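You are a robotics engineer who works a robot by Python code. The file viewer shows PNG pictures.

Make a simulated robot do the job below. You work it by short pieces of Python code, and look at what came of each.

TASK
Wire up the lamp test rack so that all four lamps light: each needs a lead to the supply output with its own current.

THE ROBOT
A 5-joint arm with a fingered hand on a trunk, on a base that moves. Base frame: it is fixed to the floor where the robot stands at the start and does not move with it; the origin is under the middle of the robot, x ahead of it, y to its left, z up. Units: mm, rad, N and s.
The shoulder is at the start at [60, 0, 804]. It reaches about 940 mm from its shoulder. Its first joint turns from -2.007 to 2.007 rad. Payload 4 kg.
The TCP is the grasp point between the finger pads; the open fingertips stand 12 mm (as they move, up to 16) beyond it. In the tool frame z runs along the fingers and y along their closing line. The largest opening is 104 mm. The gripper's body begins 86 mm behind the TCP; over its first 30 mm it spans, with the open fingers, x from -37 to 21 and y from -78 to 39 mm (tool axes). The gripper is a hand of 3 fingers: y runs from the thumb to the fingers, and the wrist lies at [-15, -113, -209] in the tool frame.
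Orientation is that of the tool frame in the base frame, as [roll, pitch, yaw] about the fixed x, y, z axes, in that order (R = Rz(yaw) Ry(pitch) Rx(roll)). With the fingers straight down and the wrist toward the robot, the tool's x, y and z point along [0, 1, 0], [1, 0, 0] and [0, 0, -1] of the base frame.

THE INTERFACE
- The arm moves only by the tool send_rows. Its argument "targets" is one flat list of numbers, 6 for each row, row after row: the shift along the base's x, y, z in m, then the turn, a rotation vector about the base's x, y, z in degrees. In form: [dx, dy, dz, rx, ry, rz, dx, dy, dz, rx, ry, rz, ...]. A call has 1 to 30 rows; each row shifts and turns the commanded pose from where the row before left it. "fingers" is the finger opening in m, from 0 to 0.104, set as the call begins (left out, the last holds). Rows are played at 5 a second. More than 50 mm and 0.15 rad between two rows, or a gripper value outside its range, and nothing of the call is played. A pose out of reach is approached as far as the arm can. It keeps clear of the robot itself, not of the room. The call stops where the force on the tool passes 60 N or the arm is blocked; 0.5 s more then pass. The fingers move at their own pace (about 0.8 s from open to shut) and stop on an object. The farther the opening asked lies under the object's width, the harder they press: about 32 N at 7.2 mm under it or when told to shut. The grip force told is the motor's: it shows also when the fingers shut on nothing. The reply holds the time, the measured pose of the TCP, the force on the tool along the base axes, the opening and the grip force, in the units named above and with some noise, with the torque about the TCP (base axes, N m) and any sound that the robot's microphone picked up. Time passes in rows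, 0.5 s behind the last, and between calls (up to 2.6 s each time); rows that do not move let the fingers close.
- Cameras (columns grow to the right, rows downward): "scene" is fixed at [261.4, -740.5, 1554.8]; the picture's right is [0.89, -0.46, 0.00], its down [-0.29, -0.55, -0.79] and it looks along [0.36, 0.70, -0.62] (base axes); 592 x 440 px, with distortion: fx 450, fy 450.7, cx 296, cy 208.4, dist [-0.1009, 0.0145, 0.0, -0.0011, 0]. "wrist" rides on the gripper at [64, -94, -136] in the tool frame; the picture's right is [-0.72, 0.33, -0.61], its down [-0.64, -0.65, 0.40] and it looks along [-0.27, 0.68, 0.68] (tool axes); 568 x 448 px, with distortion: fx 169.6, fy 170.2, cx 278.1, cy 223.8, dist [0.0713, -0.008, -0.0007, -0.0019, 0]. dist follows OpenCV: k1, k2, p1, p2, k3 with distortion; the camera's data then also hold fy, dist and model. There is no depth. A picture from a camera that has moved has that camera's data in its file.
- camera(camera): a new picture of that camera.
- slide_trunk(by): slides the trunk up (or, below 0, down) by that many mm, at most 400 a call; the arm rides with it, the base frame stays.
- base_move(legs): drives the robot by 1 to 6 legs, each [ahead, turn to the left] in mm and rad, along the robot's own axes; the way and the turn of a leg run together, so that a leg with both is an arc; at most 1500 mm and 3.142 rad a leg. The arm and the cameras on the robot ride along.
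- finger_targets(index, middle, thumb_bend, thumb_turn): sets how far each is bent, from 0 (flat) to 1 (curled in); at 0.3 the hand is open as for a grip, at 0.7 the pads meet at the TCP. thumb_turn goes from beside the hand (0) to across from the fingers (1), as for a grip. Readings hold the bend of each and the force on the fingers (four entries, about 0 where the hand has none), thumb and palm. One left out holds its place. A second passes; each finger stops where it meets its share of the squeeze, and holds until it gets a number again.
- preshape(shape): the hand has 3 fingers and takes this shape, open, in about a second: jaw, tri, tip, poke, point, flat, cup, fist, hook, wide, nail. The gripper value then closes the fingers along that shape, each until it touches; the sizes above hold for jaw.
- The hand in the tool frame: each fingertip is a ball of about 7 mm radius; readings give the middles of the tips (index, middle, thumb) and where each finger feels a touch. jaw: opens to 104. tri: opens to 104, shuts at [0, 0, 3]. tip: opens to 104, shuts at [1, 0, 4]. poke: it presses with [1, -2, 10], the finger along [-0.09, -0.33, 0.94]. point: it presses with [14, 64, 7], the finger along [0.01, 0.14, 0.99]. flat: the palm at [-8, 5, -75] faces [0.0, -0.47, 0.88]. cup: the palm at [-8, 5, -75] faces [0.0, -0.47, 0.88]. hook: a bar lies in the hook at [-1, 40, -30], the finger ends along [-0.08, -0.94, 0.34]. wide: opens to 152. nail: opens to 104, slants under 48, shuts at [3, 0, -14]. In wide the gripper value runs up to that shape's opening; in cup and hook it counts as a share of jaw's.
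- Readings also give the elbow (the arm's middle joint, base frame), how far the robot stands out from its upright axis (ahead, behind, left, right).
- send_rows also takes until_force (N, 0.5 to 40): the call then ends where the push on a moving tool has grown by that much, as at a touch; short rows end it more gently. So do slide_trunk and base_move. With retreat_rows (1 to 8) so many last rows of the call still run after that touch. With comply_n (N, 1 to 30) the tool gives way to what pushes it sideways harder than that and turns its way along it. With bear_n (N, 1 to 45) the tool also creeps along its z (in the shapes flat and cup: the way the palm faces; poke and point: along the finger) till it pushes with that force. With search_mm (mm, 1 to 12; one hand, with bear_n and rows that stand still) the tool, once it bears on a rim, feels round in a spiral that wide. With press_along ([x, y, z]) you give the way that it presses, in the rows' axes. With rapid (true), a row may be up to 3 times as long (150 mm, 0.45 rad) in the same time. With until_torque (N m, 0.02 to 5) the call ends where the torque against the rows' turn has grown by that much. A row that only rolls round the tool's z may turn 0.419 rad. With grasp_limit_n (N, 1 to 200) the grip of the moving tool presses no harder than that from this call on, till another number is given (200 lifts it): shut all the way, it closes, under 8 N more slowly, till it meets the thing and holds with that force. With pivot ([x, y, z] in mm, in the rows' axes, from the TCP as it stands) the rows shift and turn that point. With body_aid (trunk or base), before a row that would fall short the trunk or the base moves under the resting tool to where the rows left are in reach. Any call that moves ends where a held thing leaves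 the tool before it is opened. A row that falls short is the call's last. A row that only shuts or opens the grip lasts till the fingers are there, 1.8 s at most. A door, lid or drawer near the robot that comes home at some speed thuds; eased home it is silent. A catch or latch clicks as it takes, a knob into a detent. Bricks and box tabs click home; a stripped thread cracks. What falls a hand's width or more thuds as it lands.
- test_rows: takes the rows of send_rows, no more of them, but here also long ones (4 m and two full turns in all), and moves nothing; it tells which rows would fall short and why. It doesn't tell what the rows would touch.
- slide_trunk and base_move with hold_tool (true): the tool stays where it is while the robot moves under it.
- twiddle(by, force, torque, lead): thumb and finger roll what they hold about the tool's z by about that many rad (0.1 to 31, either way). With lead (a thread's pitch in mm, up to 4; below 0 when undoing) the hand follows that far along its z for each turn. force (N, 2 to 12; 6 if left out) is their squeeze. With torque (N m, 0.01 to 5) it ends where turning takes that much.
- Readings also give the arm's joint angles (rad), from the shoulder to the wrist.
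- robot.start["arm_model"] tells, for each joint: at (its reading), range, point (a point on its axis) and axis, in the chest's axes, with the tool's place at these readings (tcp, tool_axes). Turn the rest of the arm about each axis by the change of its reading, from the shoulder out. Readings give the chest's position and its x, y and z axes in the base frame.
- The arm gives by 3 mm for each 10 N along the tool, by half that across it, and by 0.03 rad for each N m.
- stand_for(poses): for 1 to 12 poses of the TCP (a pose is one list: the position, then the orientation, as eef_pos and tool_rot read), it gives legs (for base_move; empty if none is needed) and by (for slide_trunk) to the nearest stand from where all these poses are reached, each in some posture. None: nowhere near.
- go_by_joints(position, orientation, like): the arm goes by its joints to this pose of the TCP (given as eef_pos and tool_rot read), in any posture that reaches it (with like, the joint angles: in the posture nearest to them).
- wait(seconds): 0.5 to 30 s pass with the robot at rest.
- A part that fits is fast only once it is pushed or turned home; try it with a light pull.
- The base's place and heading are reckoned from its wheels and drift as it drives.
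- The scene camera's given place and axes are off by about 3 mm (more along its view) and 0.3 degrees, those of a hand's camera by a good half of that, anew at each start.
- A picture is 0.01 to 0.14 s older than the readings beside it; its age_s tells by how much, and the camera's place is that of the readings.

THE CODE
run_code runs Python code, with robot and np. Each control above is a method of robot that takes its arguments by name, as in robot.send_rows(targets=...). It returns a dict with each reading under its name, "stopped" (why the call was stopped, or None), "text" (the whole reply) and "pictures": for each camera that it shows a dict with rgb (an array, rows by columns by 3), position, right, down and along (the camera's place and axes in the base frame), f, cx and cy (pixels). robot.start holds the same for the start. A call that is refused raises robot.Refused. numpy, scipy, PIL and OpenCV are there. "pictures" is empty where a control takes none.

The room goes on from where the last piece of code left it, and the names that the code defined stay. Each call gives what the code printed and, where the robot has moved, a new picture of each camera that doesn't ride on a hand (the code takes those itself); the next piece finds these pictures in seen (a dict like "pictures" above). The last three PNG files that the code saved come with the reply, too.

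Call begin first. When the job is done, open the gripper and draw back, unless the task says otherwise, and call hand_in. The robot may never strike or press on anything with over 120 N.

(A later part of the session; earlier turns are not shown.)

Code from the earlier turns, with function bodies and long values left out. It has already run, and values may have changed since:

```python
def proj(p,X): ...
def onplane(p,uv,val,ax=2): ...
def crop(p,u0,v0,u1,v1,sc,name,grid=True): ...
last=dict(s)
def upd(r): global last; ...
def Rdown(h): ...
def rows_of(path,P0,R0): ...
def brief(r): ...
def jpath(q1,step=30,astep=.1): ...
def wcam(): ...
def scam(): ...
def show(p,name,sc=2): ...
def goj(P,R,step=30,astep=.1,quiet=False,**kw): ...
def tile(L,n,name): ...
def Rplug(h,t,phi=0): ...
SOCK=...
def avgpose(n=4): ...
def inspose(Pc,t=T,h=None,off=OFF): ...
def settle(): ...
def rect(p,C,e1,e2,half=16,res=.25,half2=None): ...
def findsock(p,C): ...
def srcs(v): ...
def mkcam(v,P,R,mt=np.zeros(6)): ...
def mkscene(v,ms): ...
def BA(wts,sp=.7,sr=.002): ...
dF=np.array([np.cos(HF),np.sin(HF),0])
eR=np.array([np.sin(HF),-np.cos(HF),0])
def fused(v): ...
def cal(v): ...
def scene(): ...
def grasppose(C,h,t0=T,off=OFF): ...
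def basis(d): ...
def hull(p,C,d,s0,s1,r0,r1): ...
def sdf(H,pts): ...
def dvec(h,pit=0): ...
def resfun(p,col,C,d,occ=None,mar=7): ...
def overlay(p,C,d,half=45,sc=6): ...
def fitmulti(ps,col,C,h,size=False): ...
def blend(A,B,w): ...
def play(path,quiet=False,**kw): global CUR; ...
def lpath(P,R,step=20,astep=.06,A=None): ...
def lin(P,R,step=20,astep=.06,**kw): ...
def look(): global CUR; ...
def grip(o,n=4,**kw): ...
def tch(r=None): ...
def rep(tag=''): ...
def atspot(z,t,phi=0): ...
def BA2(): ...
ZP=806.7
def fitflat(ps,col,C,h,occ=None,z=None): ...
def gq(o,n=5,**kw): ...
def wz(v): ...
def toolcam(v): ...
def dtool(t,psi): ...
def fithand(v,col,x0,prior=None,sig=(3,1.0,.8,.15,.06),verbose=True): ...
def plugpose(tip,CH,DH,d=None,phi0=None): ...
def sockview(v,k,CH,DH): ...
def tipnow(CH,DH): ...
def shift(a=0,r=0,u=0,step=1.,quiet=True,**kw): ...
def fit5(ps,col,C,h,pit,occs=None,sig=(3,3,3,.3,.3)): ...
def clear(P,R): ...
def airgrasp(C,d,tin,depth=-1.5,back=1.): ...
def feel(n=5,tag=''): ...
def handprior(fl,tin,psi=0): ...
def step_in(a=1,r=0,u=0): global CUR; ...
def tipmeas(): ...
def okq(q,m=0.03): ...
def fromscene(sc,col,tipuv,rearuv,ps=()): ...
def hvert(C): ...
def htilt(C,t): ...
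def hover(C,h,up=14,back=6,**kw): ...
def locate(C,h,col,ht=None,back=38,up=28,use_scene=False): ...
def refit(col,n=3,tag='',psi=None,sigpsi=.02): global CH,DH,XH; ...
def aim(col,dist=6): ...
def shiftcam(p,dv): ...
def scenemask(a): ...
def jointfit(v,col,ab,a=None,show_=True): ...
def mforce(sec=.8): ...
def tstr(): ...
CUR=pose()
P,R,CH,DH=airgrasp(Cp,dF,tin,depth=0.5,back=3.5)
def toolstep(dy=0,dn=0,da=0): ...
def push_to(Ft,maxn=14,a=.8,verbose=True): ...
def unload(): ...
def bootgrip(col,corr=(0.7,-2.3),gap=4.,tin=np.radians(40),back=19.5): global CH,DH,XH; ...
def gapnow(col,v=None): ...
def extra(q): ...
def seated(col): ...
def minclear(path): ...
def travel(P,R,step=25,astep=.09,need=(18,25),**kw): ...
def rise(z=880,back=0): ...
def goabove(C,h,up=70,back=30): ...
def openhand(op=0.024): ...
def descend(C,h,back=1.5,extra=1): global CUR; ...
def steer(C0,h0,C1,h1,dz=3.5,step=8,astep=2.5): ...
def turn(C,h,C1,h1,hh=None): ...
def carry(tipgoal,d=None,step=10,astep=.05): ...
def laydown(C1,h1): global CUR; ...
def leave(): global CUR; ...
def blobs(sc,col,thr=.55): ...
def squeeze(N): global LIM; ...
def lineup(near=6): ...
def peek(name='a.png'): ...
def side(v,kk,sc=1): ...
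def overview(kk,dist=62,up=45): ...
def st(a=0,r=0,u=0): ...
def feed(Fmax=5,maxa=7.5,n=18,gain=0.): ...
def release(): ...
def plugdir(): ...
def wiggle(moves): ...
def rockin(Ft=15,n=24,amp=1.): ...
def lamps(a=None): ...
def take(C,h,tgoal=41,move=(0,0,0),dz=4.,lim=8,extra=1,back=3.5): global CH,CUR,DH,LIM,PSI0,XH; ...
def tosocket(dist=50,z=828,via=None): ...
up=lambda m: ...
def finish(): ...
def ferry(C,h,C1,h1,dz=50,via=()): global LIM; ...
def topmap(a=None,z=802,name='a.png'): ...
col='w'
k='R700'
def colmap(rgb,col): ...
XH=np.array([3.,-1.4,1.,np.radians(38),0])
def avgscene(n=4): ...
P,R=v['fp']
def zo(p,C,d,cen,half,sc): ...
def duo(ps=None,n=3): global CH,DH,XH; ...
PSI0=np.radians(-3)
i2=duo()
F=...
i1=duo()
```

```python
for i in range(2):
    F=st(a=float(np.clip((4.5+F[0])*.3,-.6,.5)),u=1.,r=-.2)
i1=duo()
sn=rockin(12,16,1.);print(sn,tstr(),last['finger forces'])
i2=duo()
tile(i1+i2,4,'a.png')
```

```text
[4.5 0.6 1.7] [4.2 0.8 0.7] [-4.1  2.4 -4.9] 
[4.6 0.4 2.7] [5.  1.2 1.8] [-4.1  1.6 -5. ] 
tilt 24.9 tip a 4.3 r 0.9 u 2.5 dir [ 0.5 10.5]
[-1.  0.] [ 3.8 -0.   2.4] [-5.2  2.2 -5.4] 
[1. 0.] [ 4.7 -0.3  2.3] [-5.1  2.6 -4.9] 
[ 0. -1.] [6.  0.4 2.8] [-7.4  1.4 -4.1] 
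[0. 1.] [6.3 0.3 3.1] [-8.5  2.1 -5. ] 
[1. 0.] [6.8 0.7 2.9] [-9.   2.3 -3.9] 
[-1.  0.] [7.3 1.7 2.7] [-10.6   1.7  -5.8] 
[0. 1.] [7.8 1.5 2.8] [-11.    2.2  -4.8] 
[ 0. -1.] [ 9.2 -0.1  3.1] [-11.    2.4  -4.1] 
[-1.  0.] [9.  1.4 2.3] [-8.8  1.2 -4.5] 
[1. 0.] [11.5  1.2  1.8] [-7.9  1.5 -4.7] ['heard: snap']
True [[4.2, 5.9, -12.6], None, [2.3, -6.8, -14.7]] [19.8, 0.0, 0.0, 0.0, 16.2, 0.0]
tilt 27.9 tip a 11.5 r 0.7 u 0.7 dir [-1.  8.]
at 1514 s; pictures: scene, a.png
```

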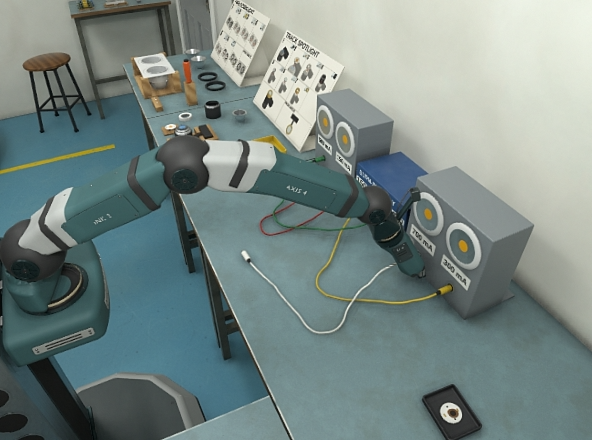

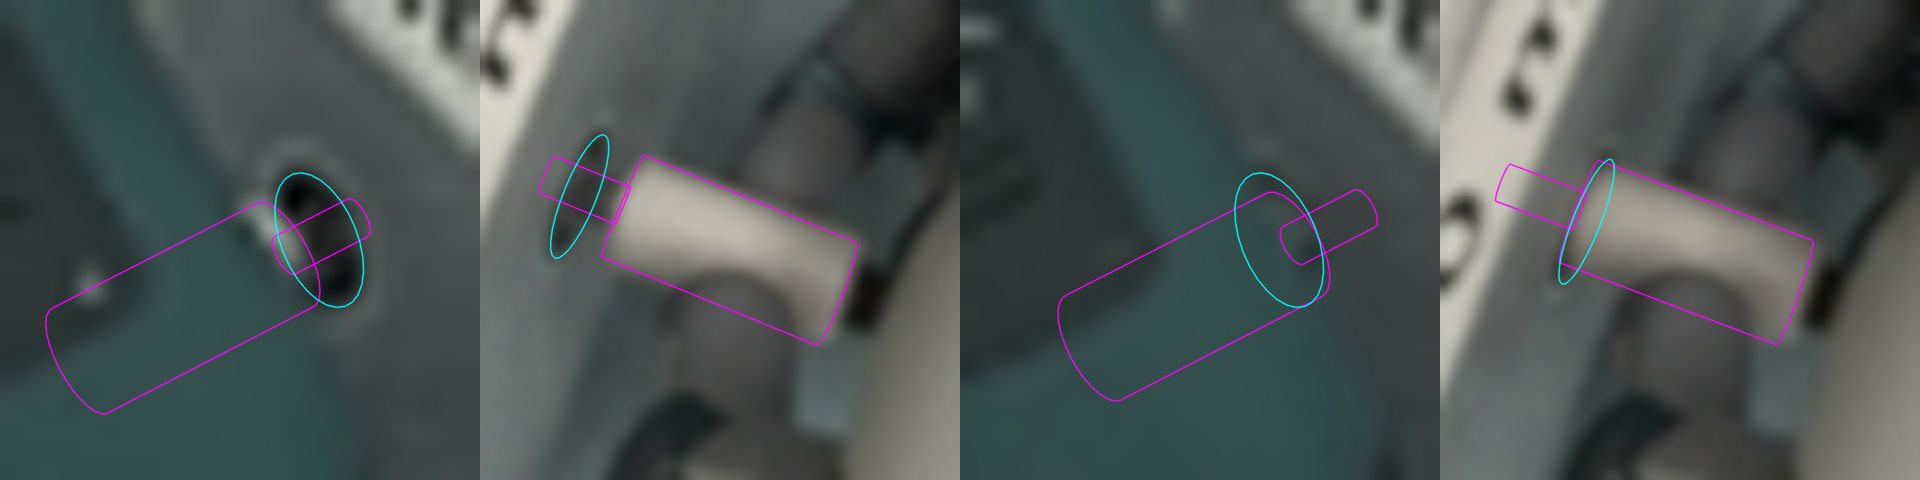

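```python
st(u=-1.,r=.3)
x=finish();print(lamps())
```

```text
[11.5  1.  -0.3] [10.6  1.   0.6] [-8.   1.2 -4.3] 
[-0.7  0. ] [10.6  1.   0.6] [-8.4  0.9 -4.1] 
[0.7 0. ] [11.1  1.   0.7] [-10.8  -0.3  -3.5] 
[ 0.  -0.7] [11.9 -0.3 -0.8] [-12.2  -1.3  -1.7] 
[0.  0.7] [12.2 -0.5 -0.6] [-12.2   0.9  -3. ] 
[0.7 0. ] [13.2 -0.4  1. ] [-14.3  -1.3  -3.1] 
[-0.7  0. ] [13.  -0.3  1. ] [-14.8  -2.1  -2.5] 
[0.  0.7] [12.9 -0.4  1.2] [-12.4  -0.9  -4. ] 
[ 0.  -0.7] [13.1 -0.5  1.1] [-14.7   0.1  -4.2] 
unloaded [ 1.1 -0.1 -0.6]
R700 front gap -0.1 right 0.5 up -1.2 [-0.8 -4.1]
[('L500', array([183., 144.,  54.]), array([126., 127., 110.])), ('L150', array([183., 142.,  49.]), array([121., 128., 117.])), ('R700', array([184., 135.,  24.]), array([ 98., 115., 113.])), ('R300', array([187., 137.,  22.]), array([84., 98., 98.]))]
at 1535 s; pictures: scene, a.png
```

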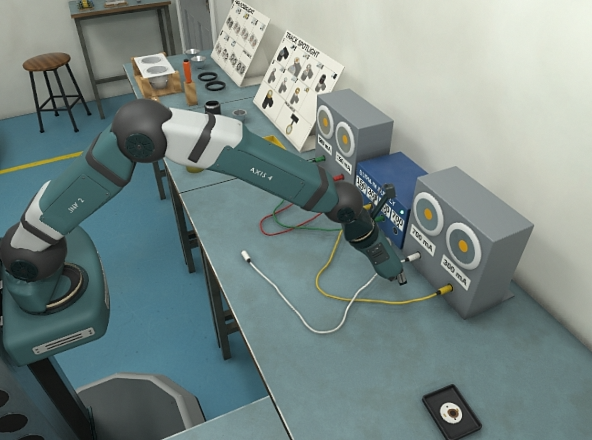

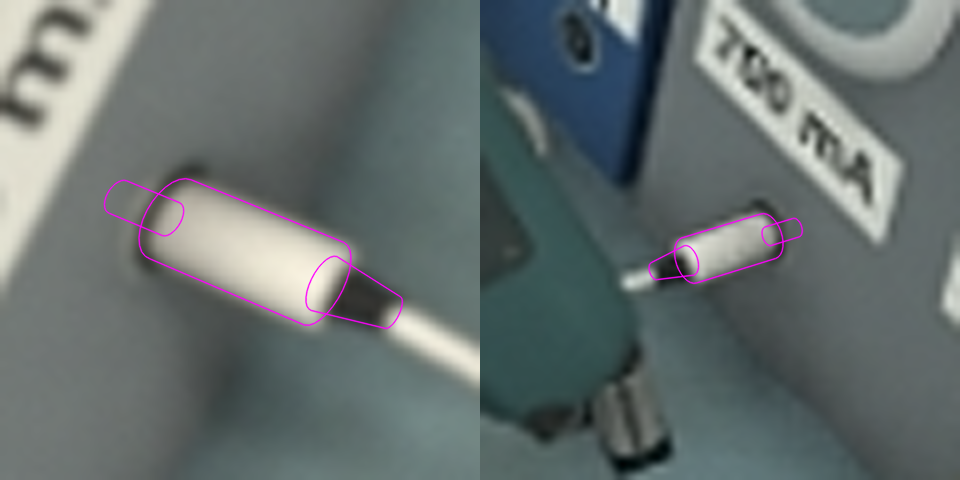

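```python
rise(900,back=15)
a=scene();C=onplane(a,(246,256),ZP);print(C);h=np.radians(89)
C=np.array([508,0,ZP])
openhand()
t=goabove(C,h,up=70);print(np.degrees(t))
C,h,im=locate(C,h,col)
tile([im],1,'b.png');_=topmap()
```

```text
[509.963  -3.561 806.7  ]
-3.8139047626871525
plug [507.75   -4.861 806.7  ] 91.7
at 1546 s; pictures: scene, b.png, a.png
```

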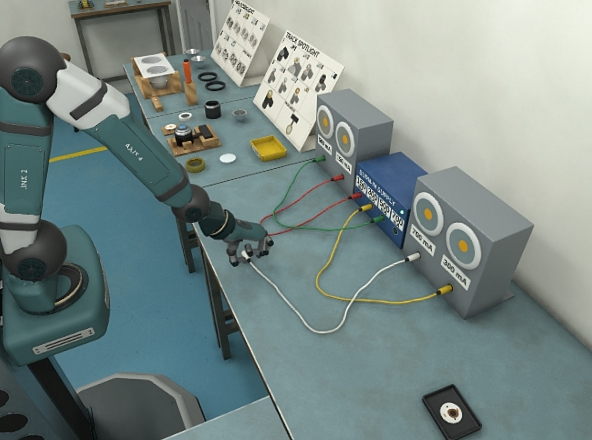

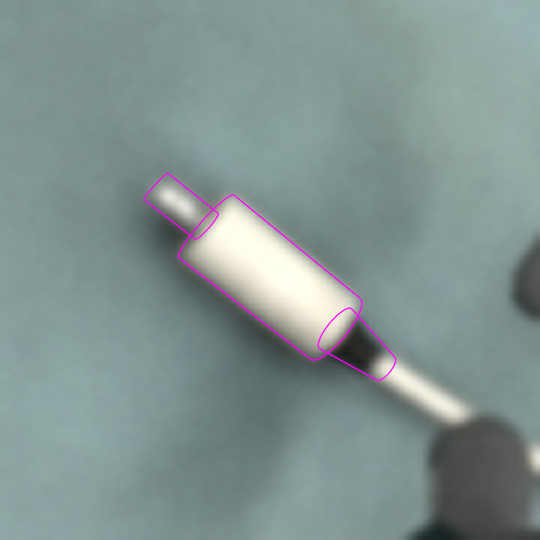

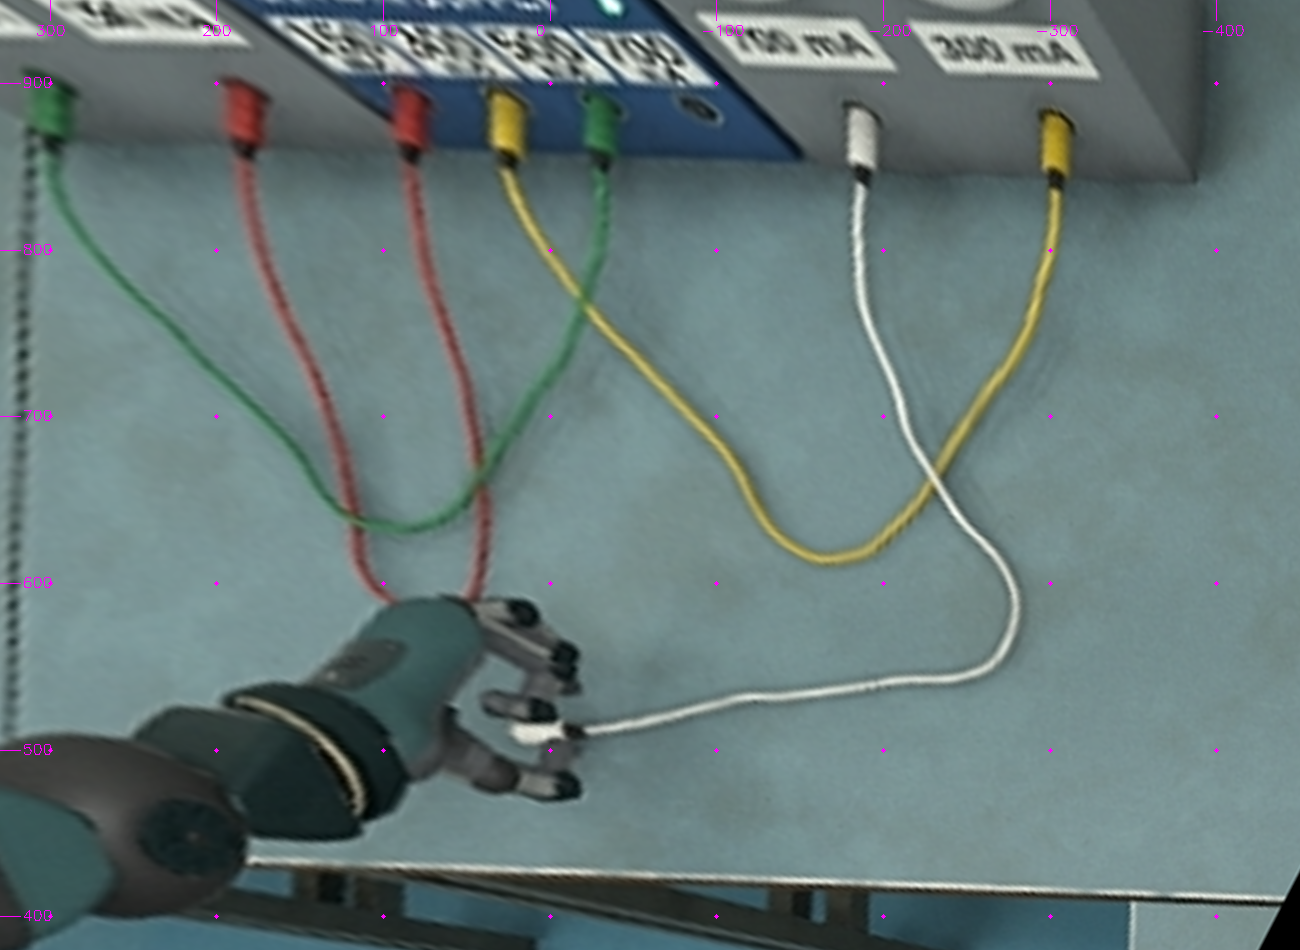

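```python
C1=np.array([750,-130,ZP]);h1=htilt(C1,np.radians(40))
ims=ferry(C,h,C1,h1,dz=95,via=[(620,-30,ZP),(705,-85,ZP)])
C,h,im=locate(C1,h1,col)
tile(ims+[im],3,'b.png');_=topmap()
```

```text
down t=-3 F [-0.1, -0.4, 2.4] touch [[6.3, 15.4, -6.9], None, None] tip z [808.2, 809.1]
soft touch [  3.9   6.1 -13. ] [  2.8  -8.2 -15. ] tips [  4.   10.1 -13.5] [  3.2 -13.  -15.7] f [7.4 0.1 6.5] F [-0.1  0.   1.8] open 9.0
carried touch [  4.5   4.7 -14.1] [  3.3  -7.3 -13.6] tips [  3.6   9.  -14.1] [  3.6 -12.6 -15. ] f [6.7 0.  6.5] F [-0.3  0.2 -0.3] open 7.7
turned 40 touch [  2.7   4.8 -14. ] [  3.2  -7.8 -14.1] tips [  3.3   9.5 -14. ] [  3.6 -12.6 -15. ] f [6.2 0.  6. ] F [ 0.5 -0.2 -0.3] open 7.3
plug [ 757.374 -133.422  806.7  ] 30.2
at 1582 s; pictures: scene, b.png, a.png
```

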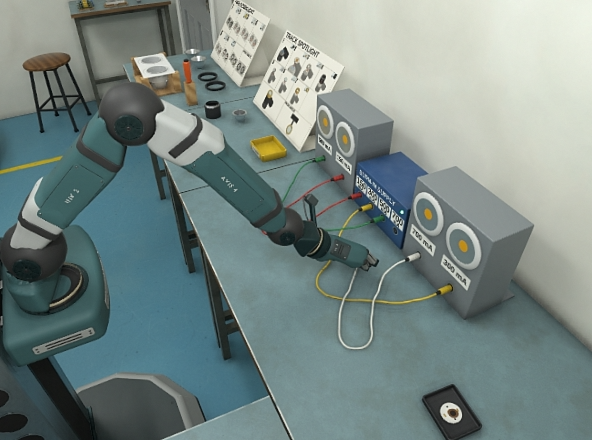

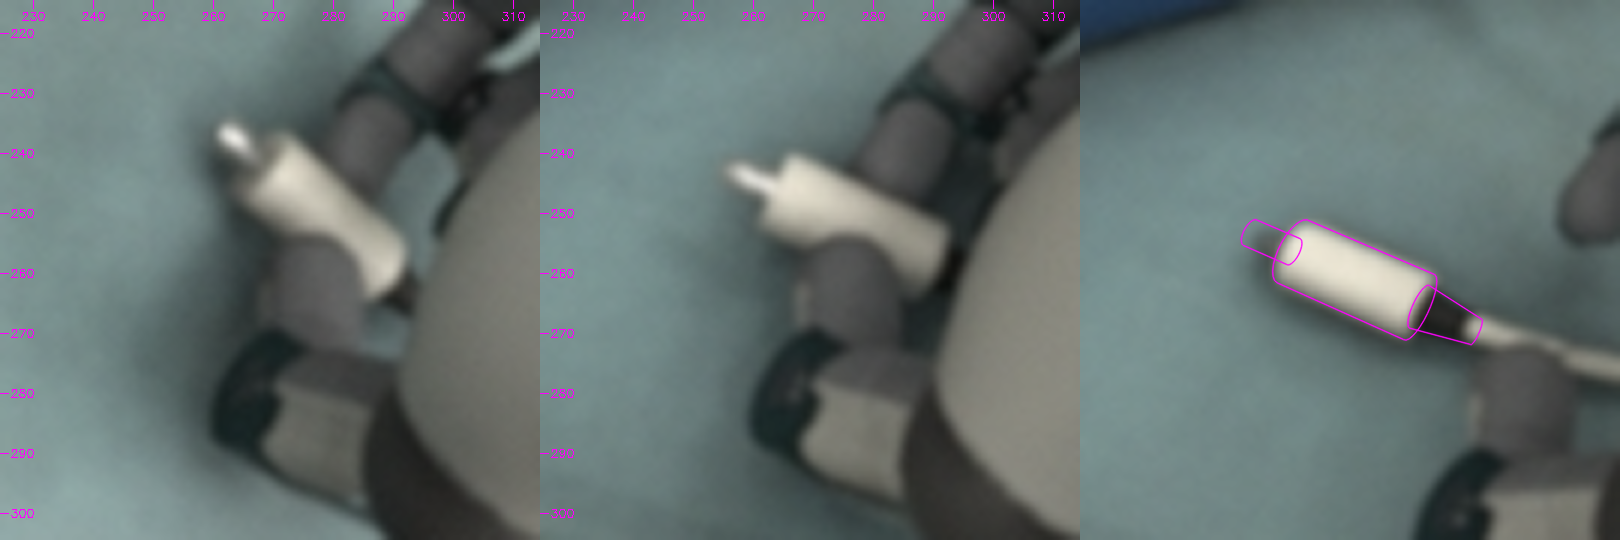

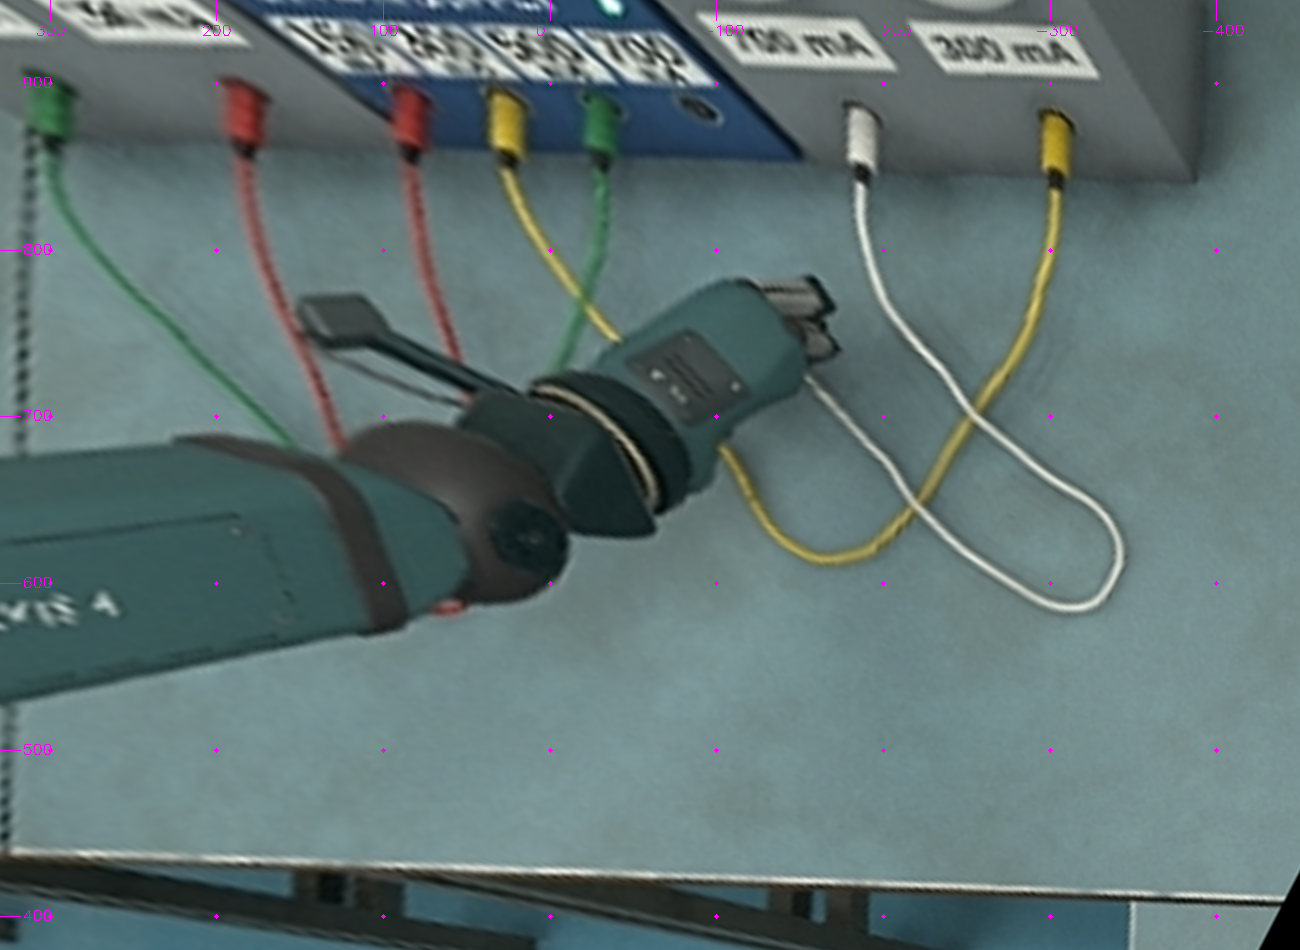

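```python
k='S700'
hh=htilt(C,np.radians(40));print(np.degrees(hh),np.degrees(h))
ims=take(C,hh,tgoal=40,lim=7)
print(tstr(),XH,CH,DH,np.degrees(PSI0))
tile(ims,len(ims),'a.png')
```

```text
35.510974719430564 30.173963182067293
down t=40 F [0.1, 0.2, 2.8] touch [[-2.8, 21.3, -7.8], None, [-1.8, -22.9, -7.4]] tip z [808.3, 808.7]
soft touch [  1.9   7.  -12.2] [  3.4  -7.8 -14.1] tips [  3.5  10.1 -13. ] [  3.1 -14.2 -14.9] f [6.  0.  4.9] F [-0.4  0.   2.2] open 7.6
in hand [ 6.685 -0.443  2.251] [39.784  9.538] cost 14.3 pin tip [24.314  4.642  6.793]
squeeze [10.3, 0.1, 0.1, 0.0, 10.3, 0.0] limit 24.0
lifted touch [  4.9   4.6 -12.5] [  3.2  -7.5 -15.2] tips [  4.7   9.7 -12.7] [  2.4 -12.4 -15.1] f [10.2  0.  10.2] F [ 0.4 -0.3 -0.2] open 5.5
in hand [ 7.63  -0.998  1.441] [49.615 11.171] cost 9.3 pin tip [21.508  5.13  10.27 ]
[[4.6, 5.7, -13.9], None, [2.6, -8.0, -15.0]] [ 7.63  -0.998  1.441  0.866  0.195] [ 6.252  0.481 -7.664] [0.636 0.194 0.747] 9.538352671848513
at 1602 s; pictures: scene, a.png
```

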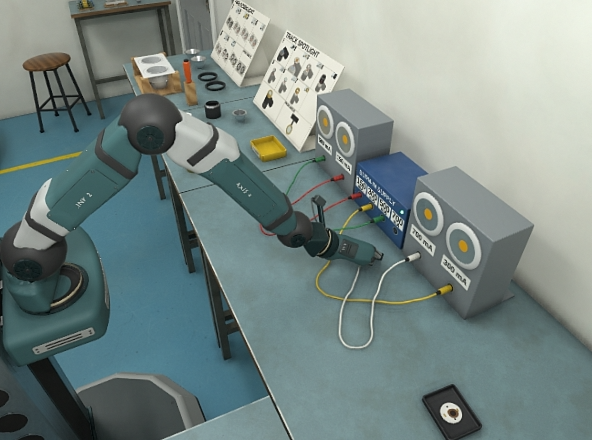

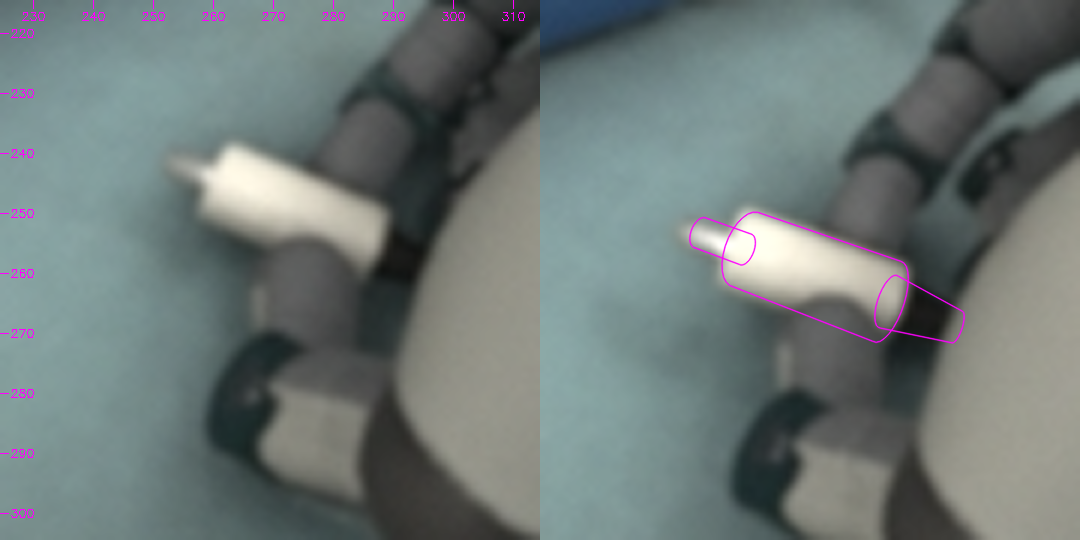

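```python
fl=feel(3);v=look();ims=[]
for ps in [-4,0,4]:
    pr=np.array([5.5,-1.4,.3,np.radians(36),np.radians(ps)])
    x,c_,d_=fithand(v,col,pr,pr,sig=(3,.4,.7,.3,.005));ims.append(overlay(toolcam(v),c_,d_,30,10))
tile(ims,3,'a.png')
L=fl[2]-fl[3];L2=fl[0]-fl[1]
for t_ in (30,36): 
    d=dtool(np.radians(t_),0);print(-np.degrees(d@L/L[1]),-np.degrees(d@L2/L2[1]))
```

```text
touch [  4.3   4.6 -13.3] [  3.8  -7.5 -15.1] tips [  3.4   9.3 -13.5] [  3.5 -12.3 -14.6] f [10.7  0.  10.7] F [ 0.4  0.  -0.1] open 5.9
in hand [ 6.591 -1.274  0.763] [21.382 -3.889] cost 27.5 pin tip [30.641 -3.349 -2.462]
in hand [ 6.205 -1.347  0.817] [25.655  0.072] cost 23.5 pin tip [29.373 -1.309 -0.486]
in hand [ 6.099 -1.315  0.797] [32.038  4.094] cost 19.6 pin tip [27.527  0.834  2.301]
-1.352069629901818 -6.31206626907065
-1.626479698134786 -6.925316963266588
at 1604 s; pictures: scene, a.png
```

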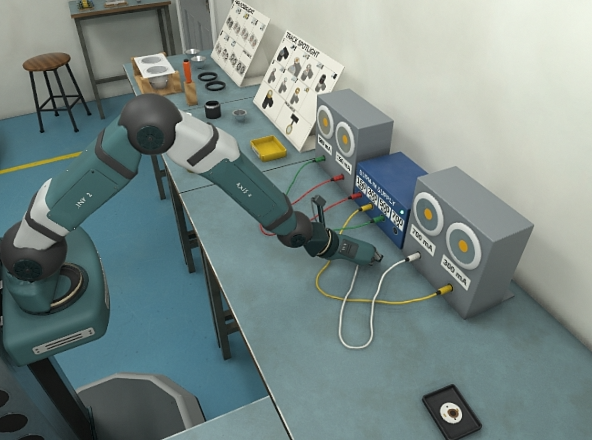

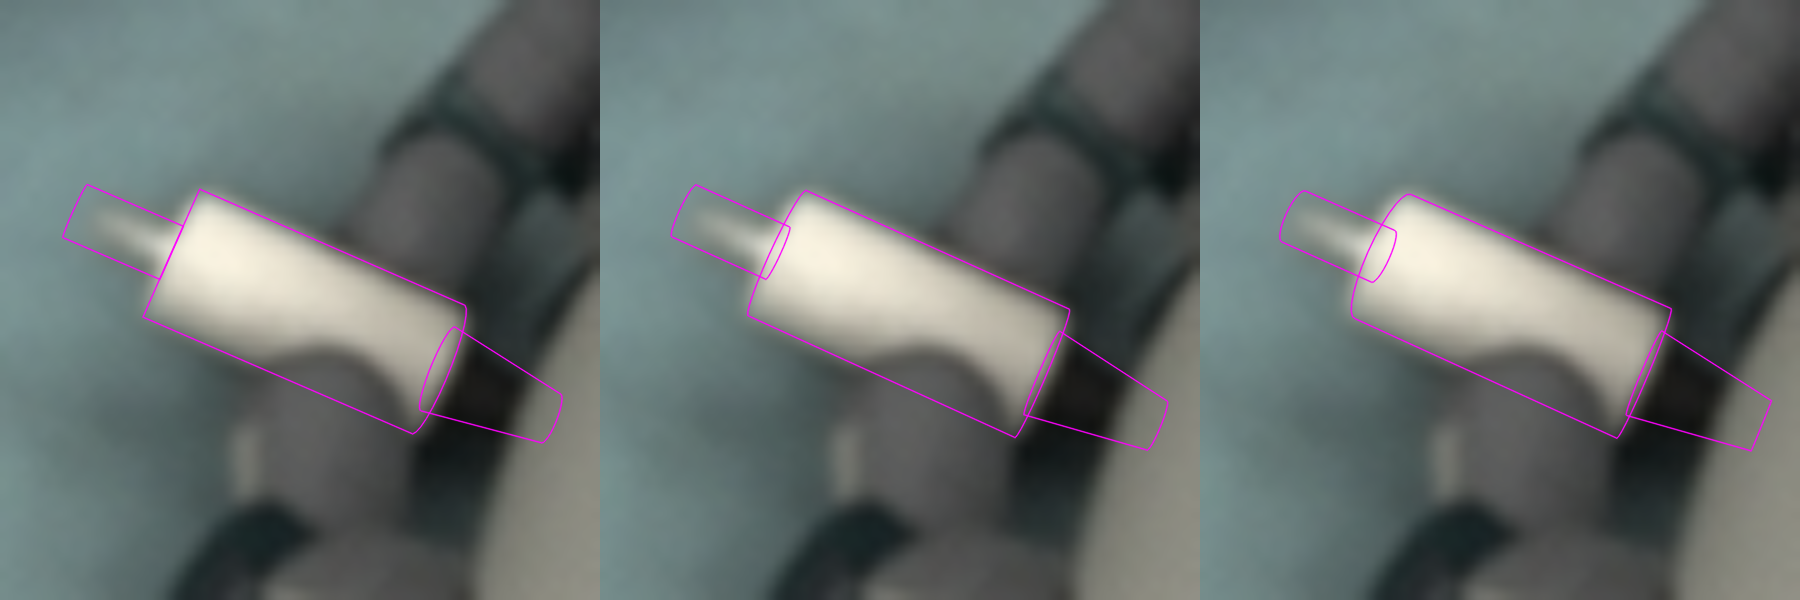

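```python
PSI0=np.radians(3);XH=np.array([6.1,-1.3,.7,np.radians(31),PSI0])
v=refit(col,sigpsi=.01)
tosocket(40)
def duo(ps=None,n=3,nv=3):
    global XH,CH,DH
    a=avgscene(n);xs=[]
    for i in range(nv):
        v=look();P,R=v['fp'];pr=XH.copy();pr[1]=-1.4;pr[4]=PSI0 if ps is None else np.radians(ps)
        xs.append(fithand(v,col,pr,pr,sig=(3,.4,.7,.3,.01),verbose=False));
        if i<nv-1: upd(robot.wait(seconds=.5))
    XH,CH,DH=sorted(xs,key=lambda x:x[0][3])[nv//2]
    e=P+R@(CH+24*DH)-SOCK[k];print('tilts',np.degrees([x[0][3] for x in xs]).round(1),'tip a %.1f r %.1f u %.1f dir'%(e@dF,e@eR,e[2]),np.degrees([(R@DH)@eR,(R@DH)[2]]).round(1))
    return [zo(a,P+R@CH,R@DH,P+R@(CH+16*DH),12,20),zo(v,P+R@CH,R@DH,P+R@CH,30,8)]
i1=duo()
lin(*plugpose(SOCK[k]-22*dF,CH,DH),step=5,astep=.04,quiet=True)
i2=duo();P,R=CUR;print(clear(P,R),'cam',P+R@np.array([66,-100,-142]))
P,R=plugpose(SOCK[k]+10*dF,CH,DH);print('home',clear(P,R),'cam',P+R@np.array([66,-100,-142]))
tile(i1+i2,4,'a.png')
```

```text
touch [  3.9   5.5 -13.1] [  4.1  -8.  -14.9] tips [  2.6   9.6 -13.5] [  4.  -12.2 -14.4] f [10.4  0.  10.4] F [0.2 0.4 0.1] open 6.0
in hand [ 5.829 -1.104  0.769] [31.851  3.48 ] cost 18.5 pin tip [27.384  0.706  2.065]
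Traceback (most recent call last):
  File "code136", line 3, in <module>
    tosocket(40)
    ~~~~~~~~^^^^
  File "code98", line 4, in tosocket
    play(carry(G+[0,0,max(0,z-G[2])]+24*d0,d0,step=5),quiet=True)
         ~~~~~^^^^^^^^^^^^^^^^^^^^^^^^^^^^^^^^^^^^^^^
  File "code67", line 10, in carry
    Rp=Rot.from_rotvec(ax*ang/n).as_matrix()@Rp;Pp,Rp,_=fix(G0+(G1-G0)*i/n,Rp,Rp@DH,None,CH);assert okq(ik(Pp,Rp),0.),ik(Pp,Rp);path.append((Pp,Rp))
                                                                                                        ~~^^^^^^^
  File "code5", line 8, in ik
    if D>L1+L2-.5: return None
       ^^^^^^^^^^
ValueError: The truth value of an array with more than one element is ambiguous. Use a.any() or a.all()
at 1607 s; pictures: scene
```

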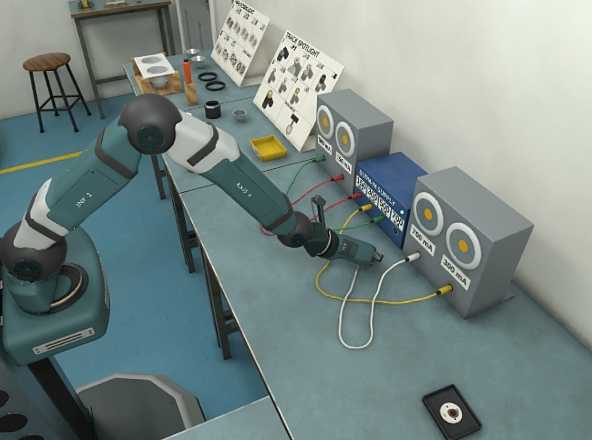

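```python
L2=np.hypot(229,273.3)
tosocket(40)
def duo(ps=None,n=3,nv=3):
    global XH,CH,DH
    a=avgscene(n);xs=[]
    for i in range(nv):
        v=look();P,R=v['fp'];pr=XH.copy();pr[1]=-1.4;pr[4]=PSI0 if ps is None else np.radians(ps)
        xs.append(fithand(v,col,pr,pr,sig=(3,.4,.7,.3,.01),verbose=False));
        if i<nv-1: upd(robot.wait(seconds=.5))
    XH,CH,DH=sorted(xs,key=lambda x:x[0][3])[nv//2]
    e=P+R@(CH+24*DH)-SOCK[k];print('tilts',np.degrees([x[0][3] for x in xs]).round(1),'tip a %.1f r %.1f u %.1f dir'%(e@dF,e@eR,e[2]),np.degrees([(R@DH)@eR,(R@DH)[2]]).round(1))
    return [zo(a,P+R@CH,R@DH,P+R@(CH+16*DH),12,20),zo(v,P+R@CH,R@DH,P+R@CH,30,8)]
i1=duo()
lin(*plugpose(SOCK[k]-22*dF,CH,DH),step=5,astep=.04,quiet=True)
i2=duo();P,R=CUR;print(clear(P,R),'cam',P+R@np.array([66,-100,-142]))
P,R=plugpose(SOCK[k]+10*dF,CH,DH);print('home',clear(P,R),'cam',P+R@np.array([66,-100,-142]))
tile(i1+i2,4,'a.png')
```

```text
carry 20 (19, 60)
tilts [32.7 33.4 32. ] tip a -39.9 r -0.2 u -0.3 dir [-0.7 -0.4]
tilts [32.2 32.6 31.7] tip a -22.0 r 0.6 u 0.0 dir [0.5 0.8]
bench mPIP:21 iDIP:22 iPIP:28 | face itip:42 ttip:44 iDIP:44 cam [ 775.247 -126.832 1017.968]
home bench mPIP:22 iDIP:22 iPIP:28 | face itip:10 ttip:12 iDIP:12 cam [ 809.589 -128.252 1018.596]
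at 1620 s; pictures: scene, a.png
```

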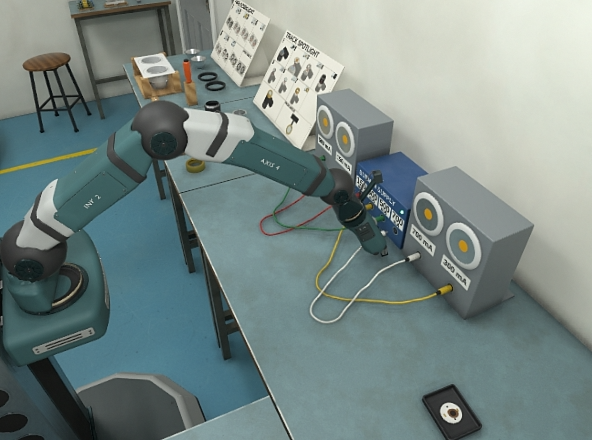

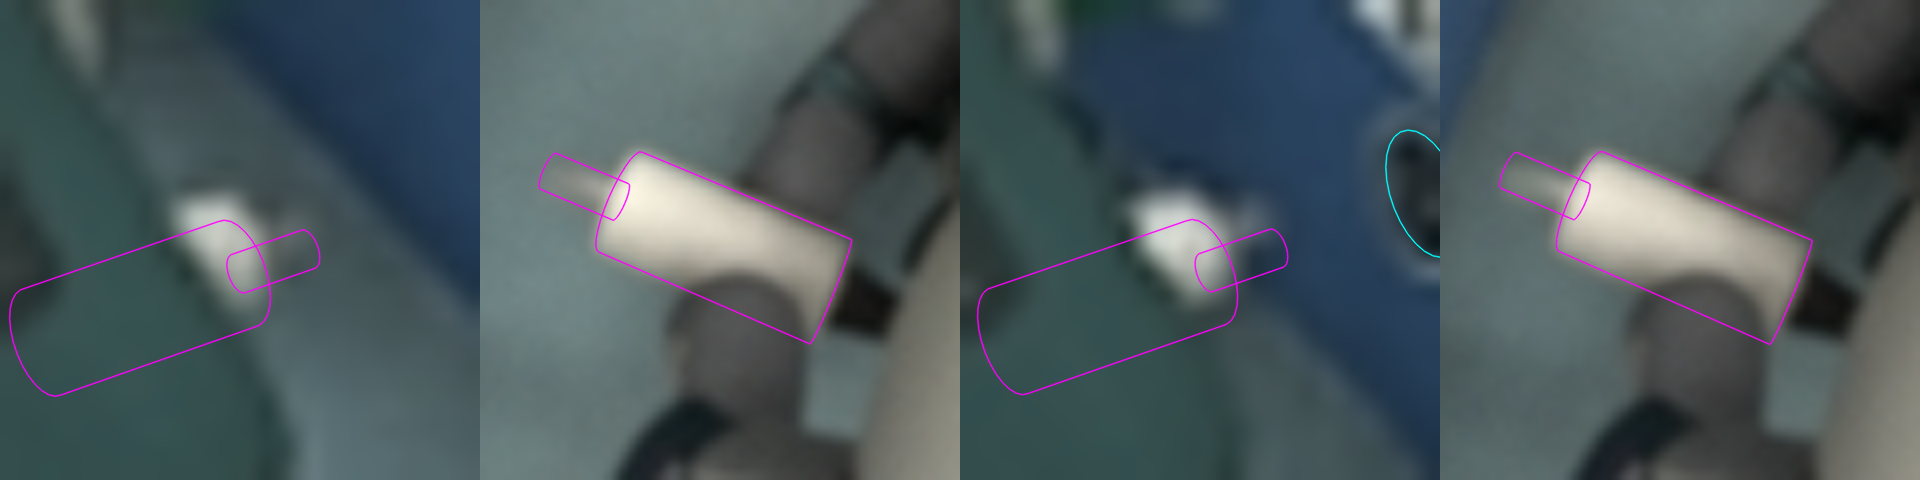

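```python
lin(*plugpose(SOCK[k]-5*dF+[0,0,-3.3],CH,DH),step=4,astep=.04,quiet=True);mforce(.8)
i1=duo();v=look();X,sc_,ab=findsock(v,SOCK[k]);print(ab,sc_)
a=avgscene(4);P,R=v['fp']
tile(i1+[zo(a,P+R@CH+[0,0,3.5],R@DH,P+R@(CH+16*DH),12,20),crop(a,*(proj(a,P+R@(CH+16*DH))-12).astype(int),*((proj(a,P+R@(CH+16*DH))-12).astype(int)+24),20,None,False)],4,'a.png')
```

```text
tilts [32.8 34.5 33.7] tip a -5.1 r -1.4 u -3.5 dir [-0.8 -1.3]
(np.float64(-0.15625), np.float64(0.53125)) 0.74654067
at 1627 s; pictures: scene, a.png
```

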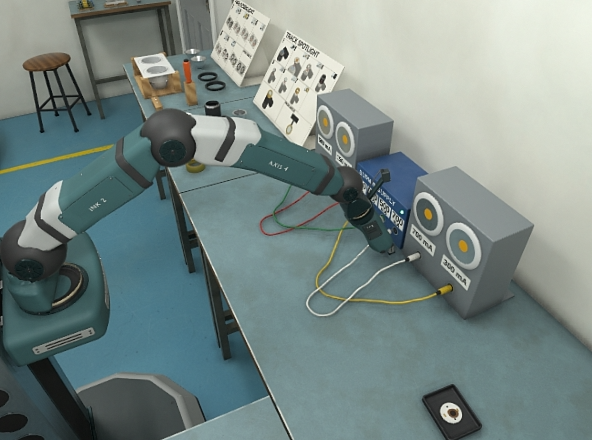

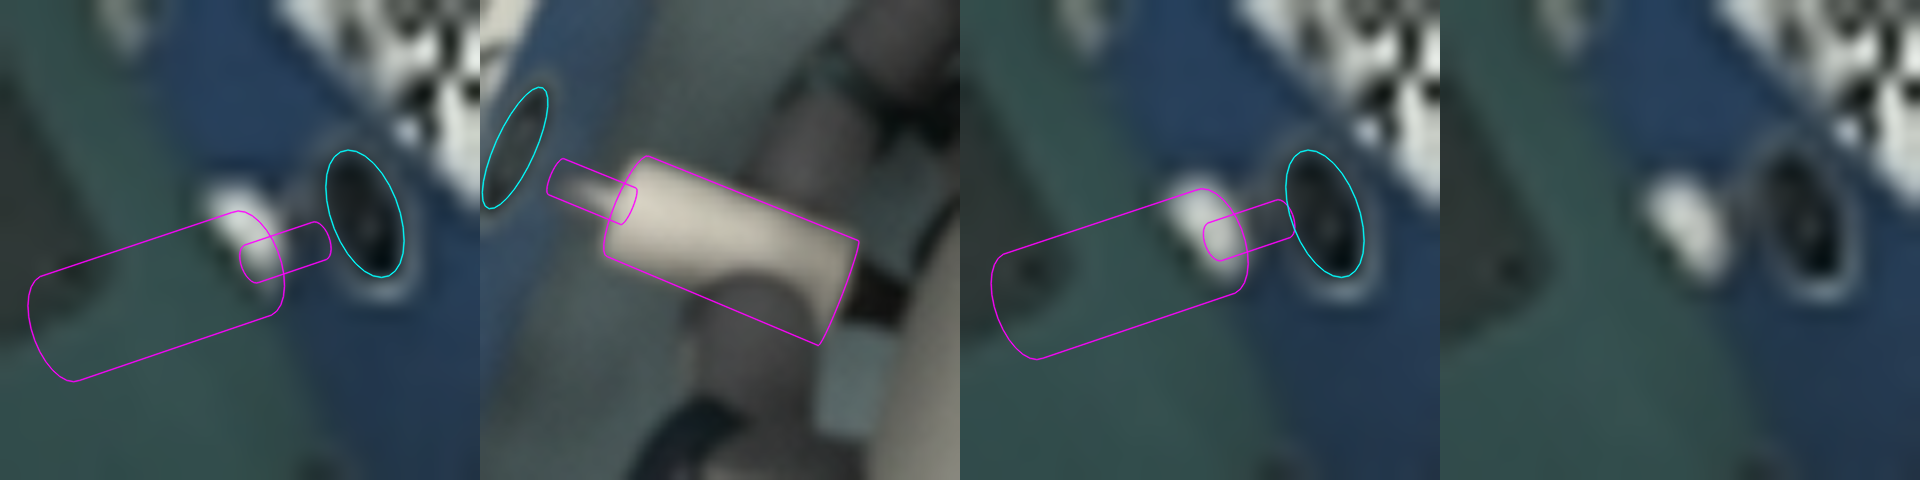

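```python
step_in(a=1.5,r=1.2,u=-.5)
feed(Fmax=3.5,maxa=5.5)
i1=duo();tile(i1,2,'a.png')
```

```text
[-0.7 -0.2 -4. ] [-1.9  0.5 -4.1] [-0.  -0.2 -1.1] 
[ 0.3 -0.2 -4. ] [-0.8 -0.8 -5.3] [ 0.3  0.1 -0.8] 
[ 1.3 -0.2 -4. ] [ 1.   0.8 -4.1] [-0.3  0.  -0.2] 
[ 2.3 -0.2 -4. ] [ 1.7 -1.  -4.7] [-1.3  1.  -0.8] 
[ 3.3 -0.2 -4. ] [ 2.4 -0.3 -4.5] [-1.6 -0.4 -1.1] 
[ 4.3 -0.2 -4. ] [ 2.4 -0.3 -4.5] [-1.2 -0.7  0.3] 
[ 5.3 -0.2 -4. ] [ 3.7 -0.  -4.9] [-2.8  0.4 -0.7] 
[ 6.3 -0.2 -4. ] [ 3.7 -0.  -5.4] [-4.2  0.8 -0.8] 
tilts [29.8 29.7 29.8] tip a 3.3 r 1.3 u -3.6 dir [1.4 1.9]
at 1643 s; pictures: scene, a.png
```

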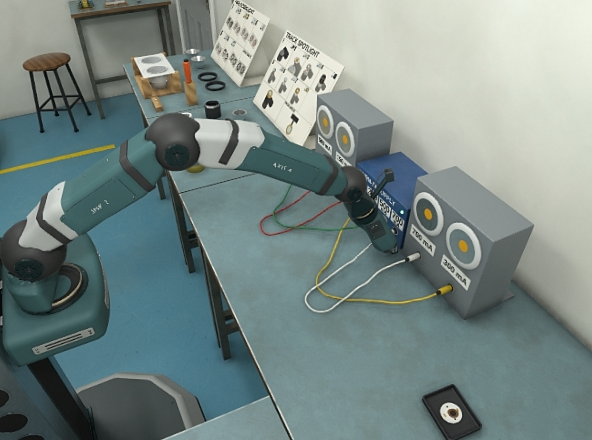

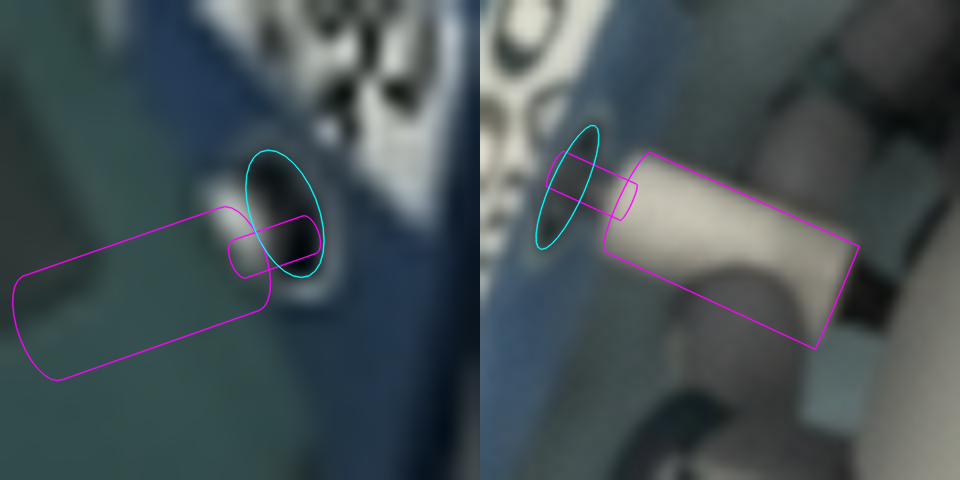

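```python
st(u=.8);st(u=.8)
squeeze(16)
sn=rockin(12,16,1.);print(sn,tstr(),last['finger forces'])
i1=duo(nv=1);tile(i1,2,'a.png')
```

```text
[ 3.3  1.3 -2.8] [ 2.8  1.2 -4. ] [-5.  -0.2 -0.5] 
[ 3.3  1.3 -2. ] [ 2.8  1.1 -3.4] [-4.8  0.2 -1.3] 
squeeze [18.5, 0.0, 0.0, 0.1, 17.5, 0.0] limit 17.9
[-1.  0.] [ 2.6  0.7 -2.8] [-4.6  1.1 -0.4] 
[1. 0.] [ 4.4  0.1 -1.6] [-5.3  0.2 -2. ] 
[ 0. -1.] [ 4.4  1.1 -3.1] [-7.4  0.3 -0.8] 
[0. 1.] [ 4.7  0.8 -2.7] [-8.3  1.3 -1.1] 
[1. 0.] [ 6.3  1.4 -2. ] [-10.1   1.2  -1.4] 
[-1.  0.] [ 7.7  0.6 -2.5] [-11.4   3.   -3. ] 
[0. 1.] [ 7.9  0.4 -2.3] [-11.9   2.7  -2.4] 
[ 0. -1.] [ 7.8  0.5 -2.5] [-11.9   1.4  -1.5] 
[-1.  0.] [ 7.1  0.4 -1.7] [-9.6  0.4 -1.9] 
[1. 0.] [ 9.1 -0.4 -2.4] [-9.3  0.5 -0.3] 
[ 0. -1.] [ 7.9  1.4 -1.7] [-9.4  0.5 -0.1] ['heard: snap']
True [[4.4, 5.5, -13.5], None, [2.8, -7.7, -15.0]] [17.9, 0.1, 0.0, 0.0, 16.5, 0.0]
tilts [30.4] tip a 10.0 r 1.0 u -2.6 dir [1.1 1.4]
at 1661 s; pictures: scene, a.png
```

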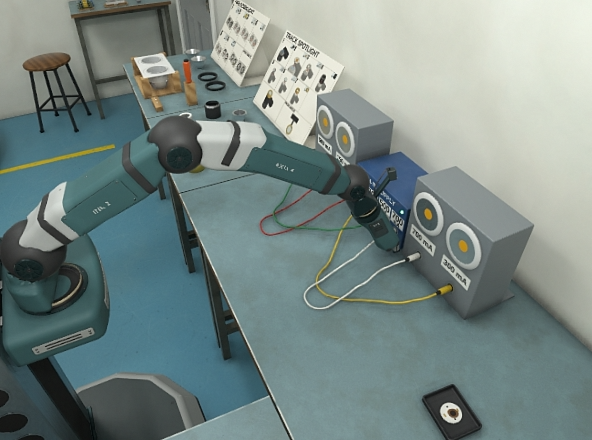

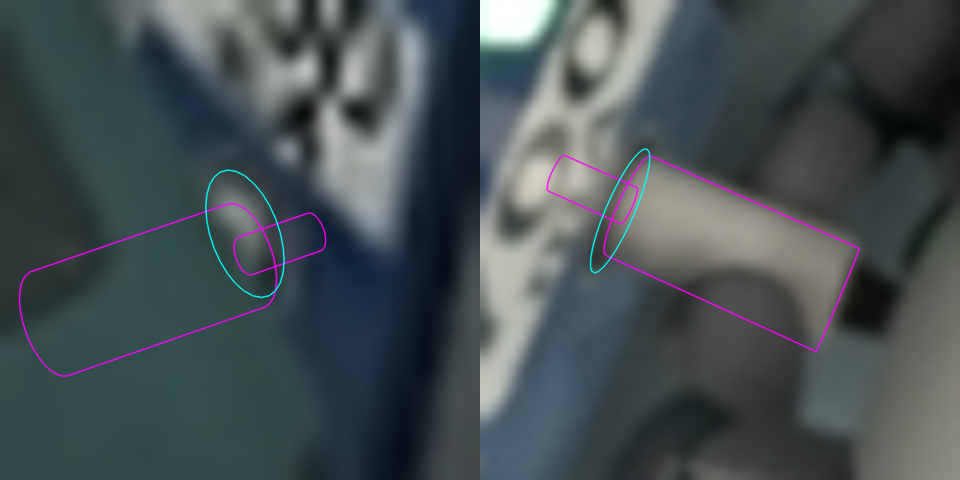

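```python
x=finish();print(lamps())
rise(930,back=60)
upd(robot.wait(seconds=3));a=avgscene(4);print(lamps(a))
tile([crop(a,295,85,505,325,5,None,False)],1,'b.png')
```

```text
[-0.7  0. ] [10.5 -0.3 -1.8] [-8.6  2.3 -2.3] 
[0.7 0. ] [10.8 -0.2 -1.9] [-10.6  -0.1  -0.4] 
[ 0.  -0.7] [12.3  0.4 -1.7] [-12.   -2.1   0.4] 
[0.  0.7] [11.7  1.8 -1.8] [-16.4  -0.7  -0.3] 
[0.7 0. ] [11.7  2.  -1.8] [-14.6  -1.9   0.8] 
[-0.7  0. ] [11.4  1.8 -1.8] [-13.1  -0.7  -0.1] 
[0.  0.7] [11.5  1.7 -1.7] [-14.8   0.6  -2.1] 
[ 0.  -0.7] [11.3  1.7 -1.8] [-12.5  -1.4  -0.8] 
unloaded [-1.3 -0.5  0.5]
S700 front gap -9.3 right -0.7 up -20.1 [-0.6 -0.1]
[('L500', array([183., 143.,  54.]), array([127., 128., 109.])), ('L150', array([182., 142.,  48.]), array([120., 127., 115.])), ('R700', array([186., 138.,  25.]), array([ 92., 106., 105.])), ('R300', array([188., 139.,  22.]), array([103., 119., 118.]))]
[('L500', array([183., 143.,  53.]), array([126., 126., 109.])), ('L150', array([182., 142.,  48.]), array([84., 92., 87.])), ('R700', array([188., 139.,  26.]), array([ 99., 117., 117.])), ('R300', array([188., 139.,  22.]), array([104., 120., 119.]))]
at 1684 s; pictures: scene, a.png, b.png
```

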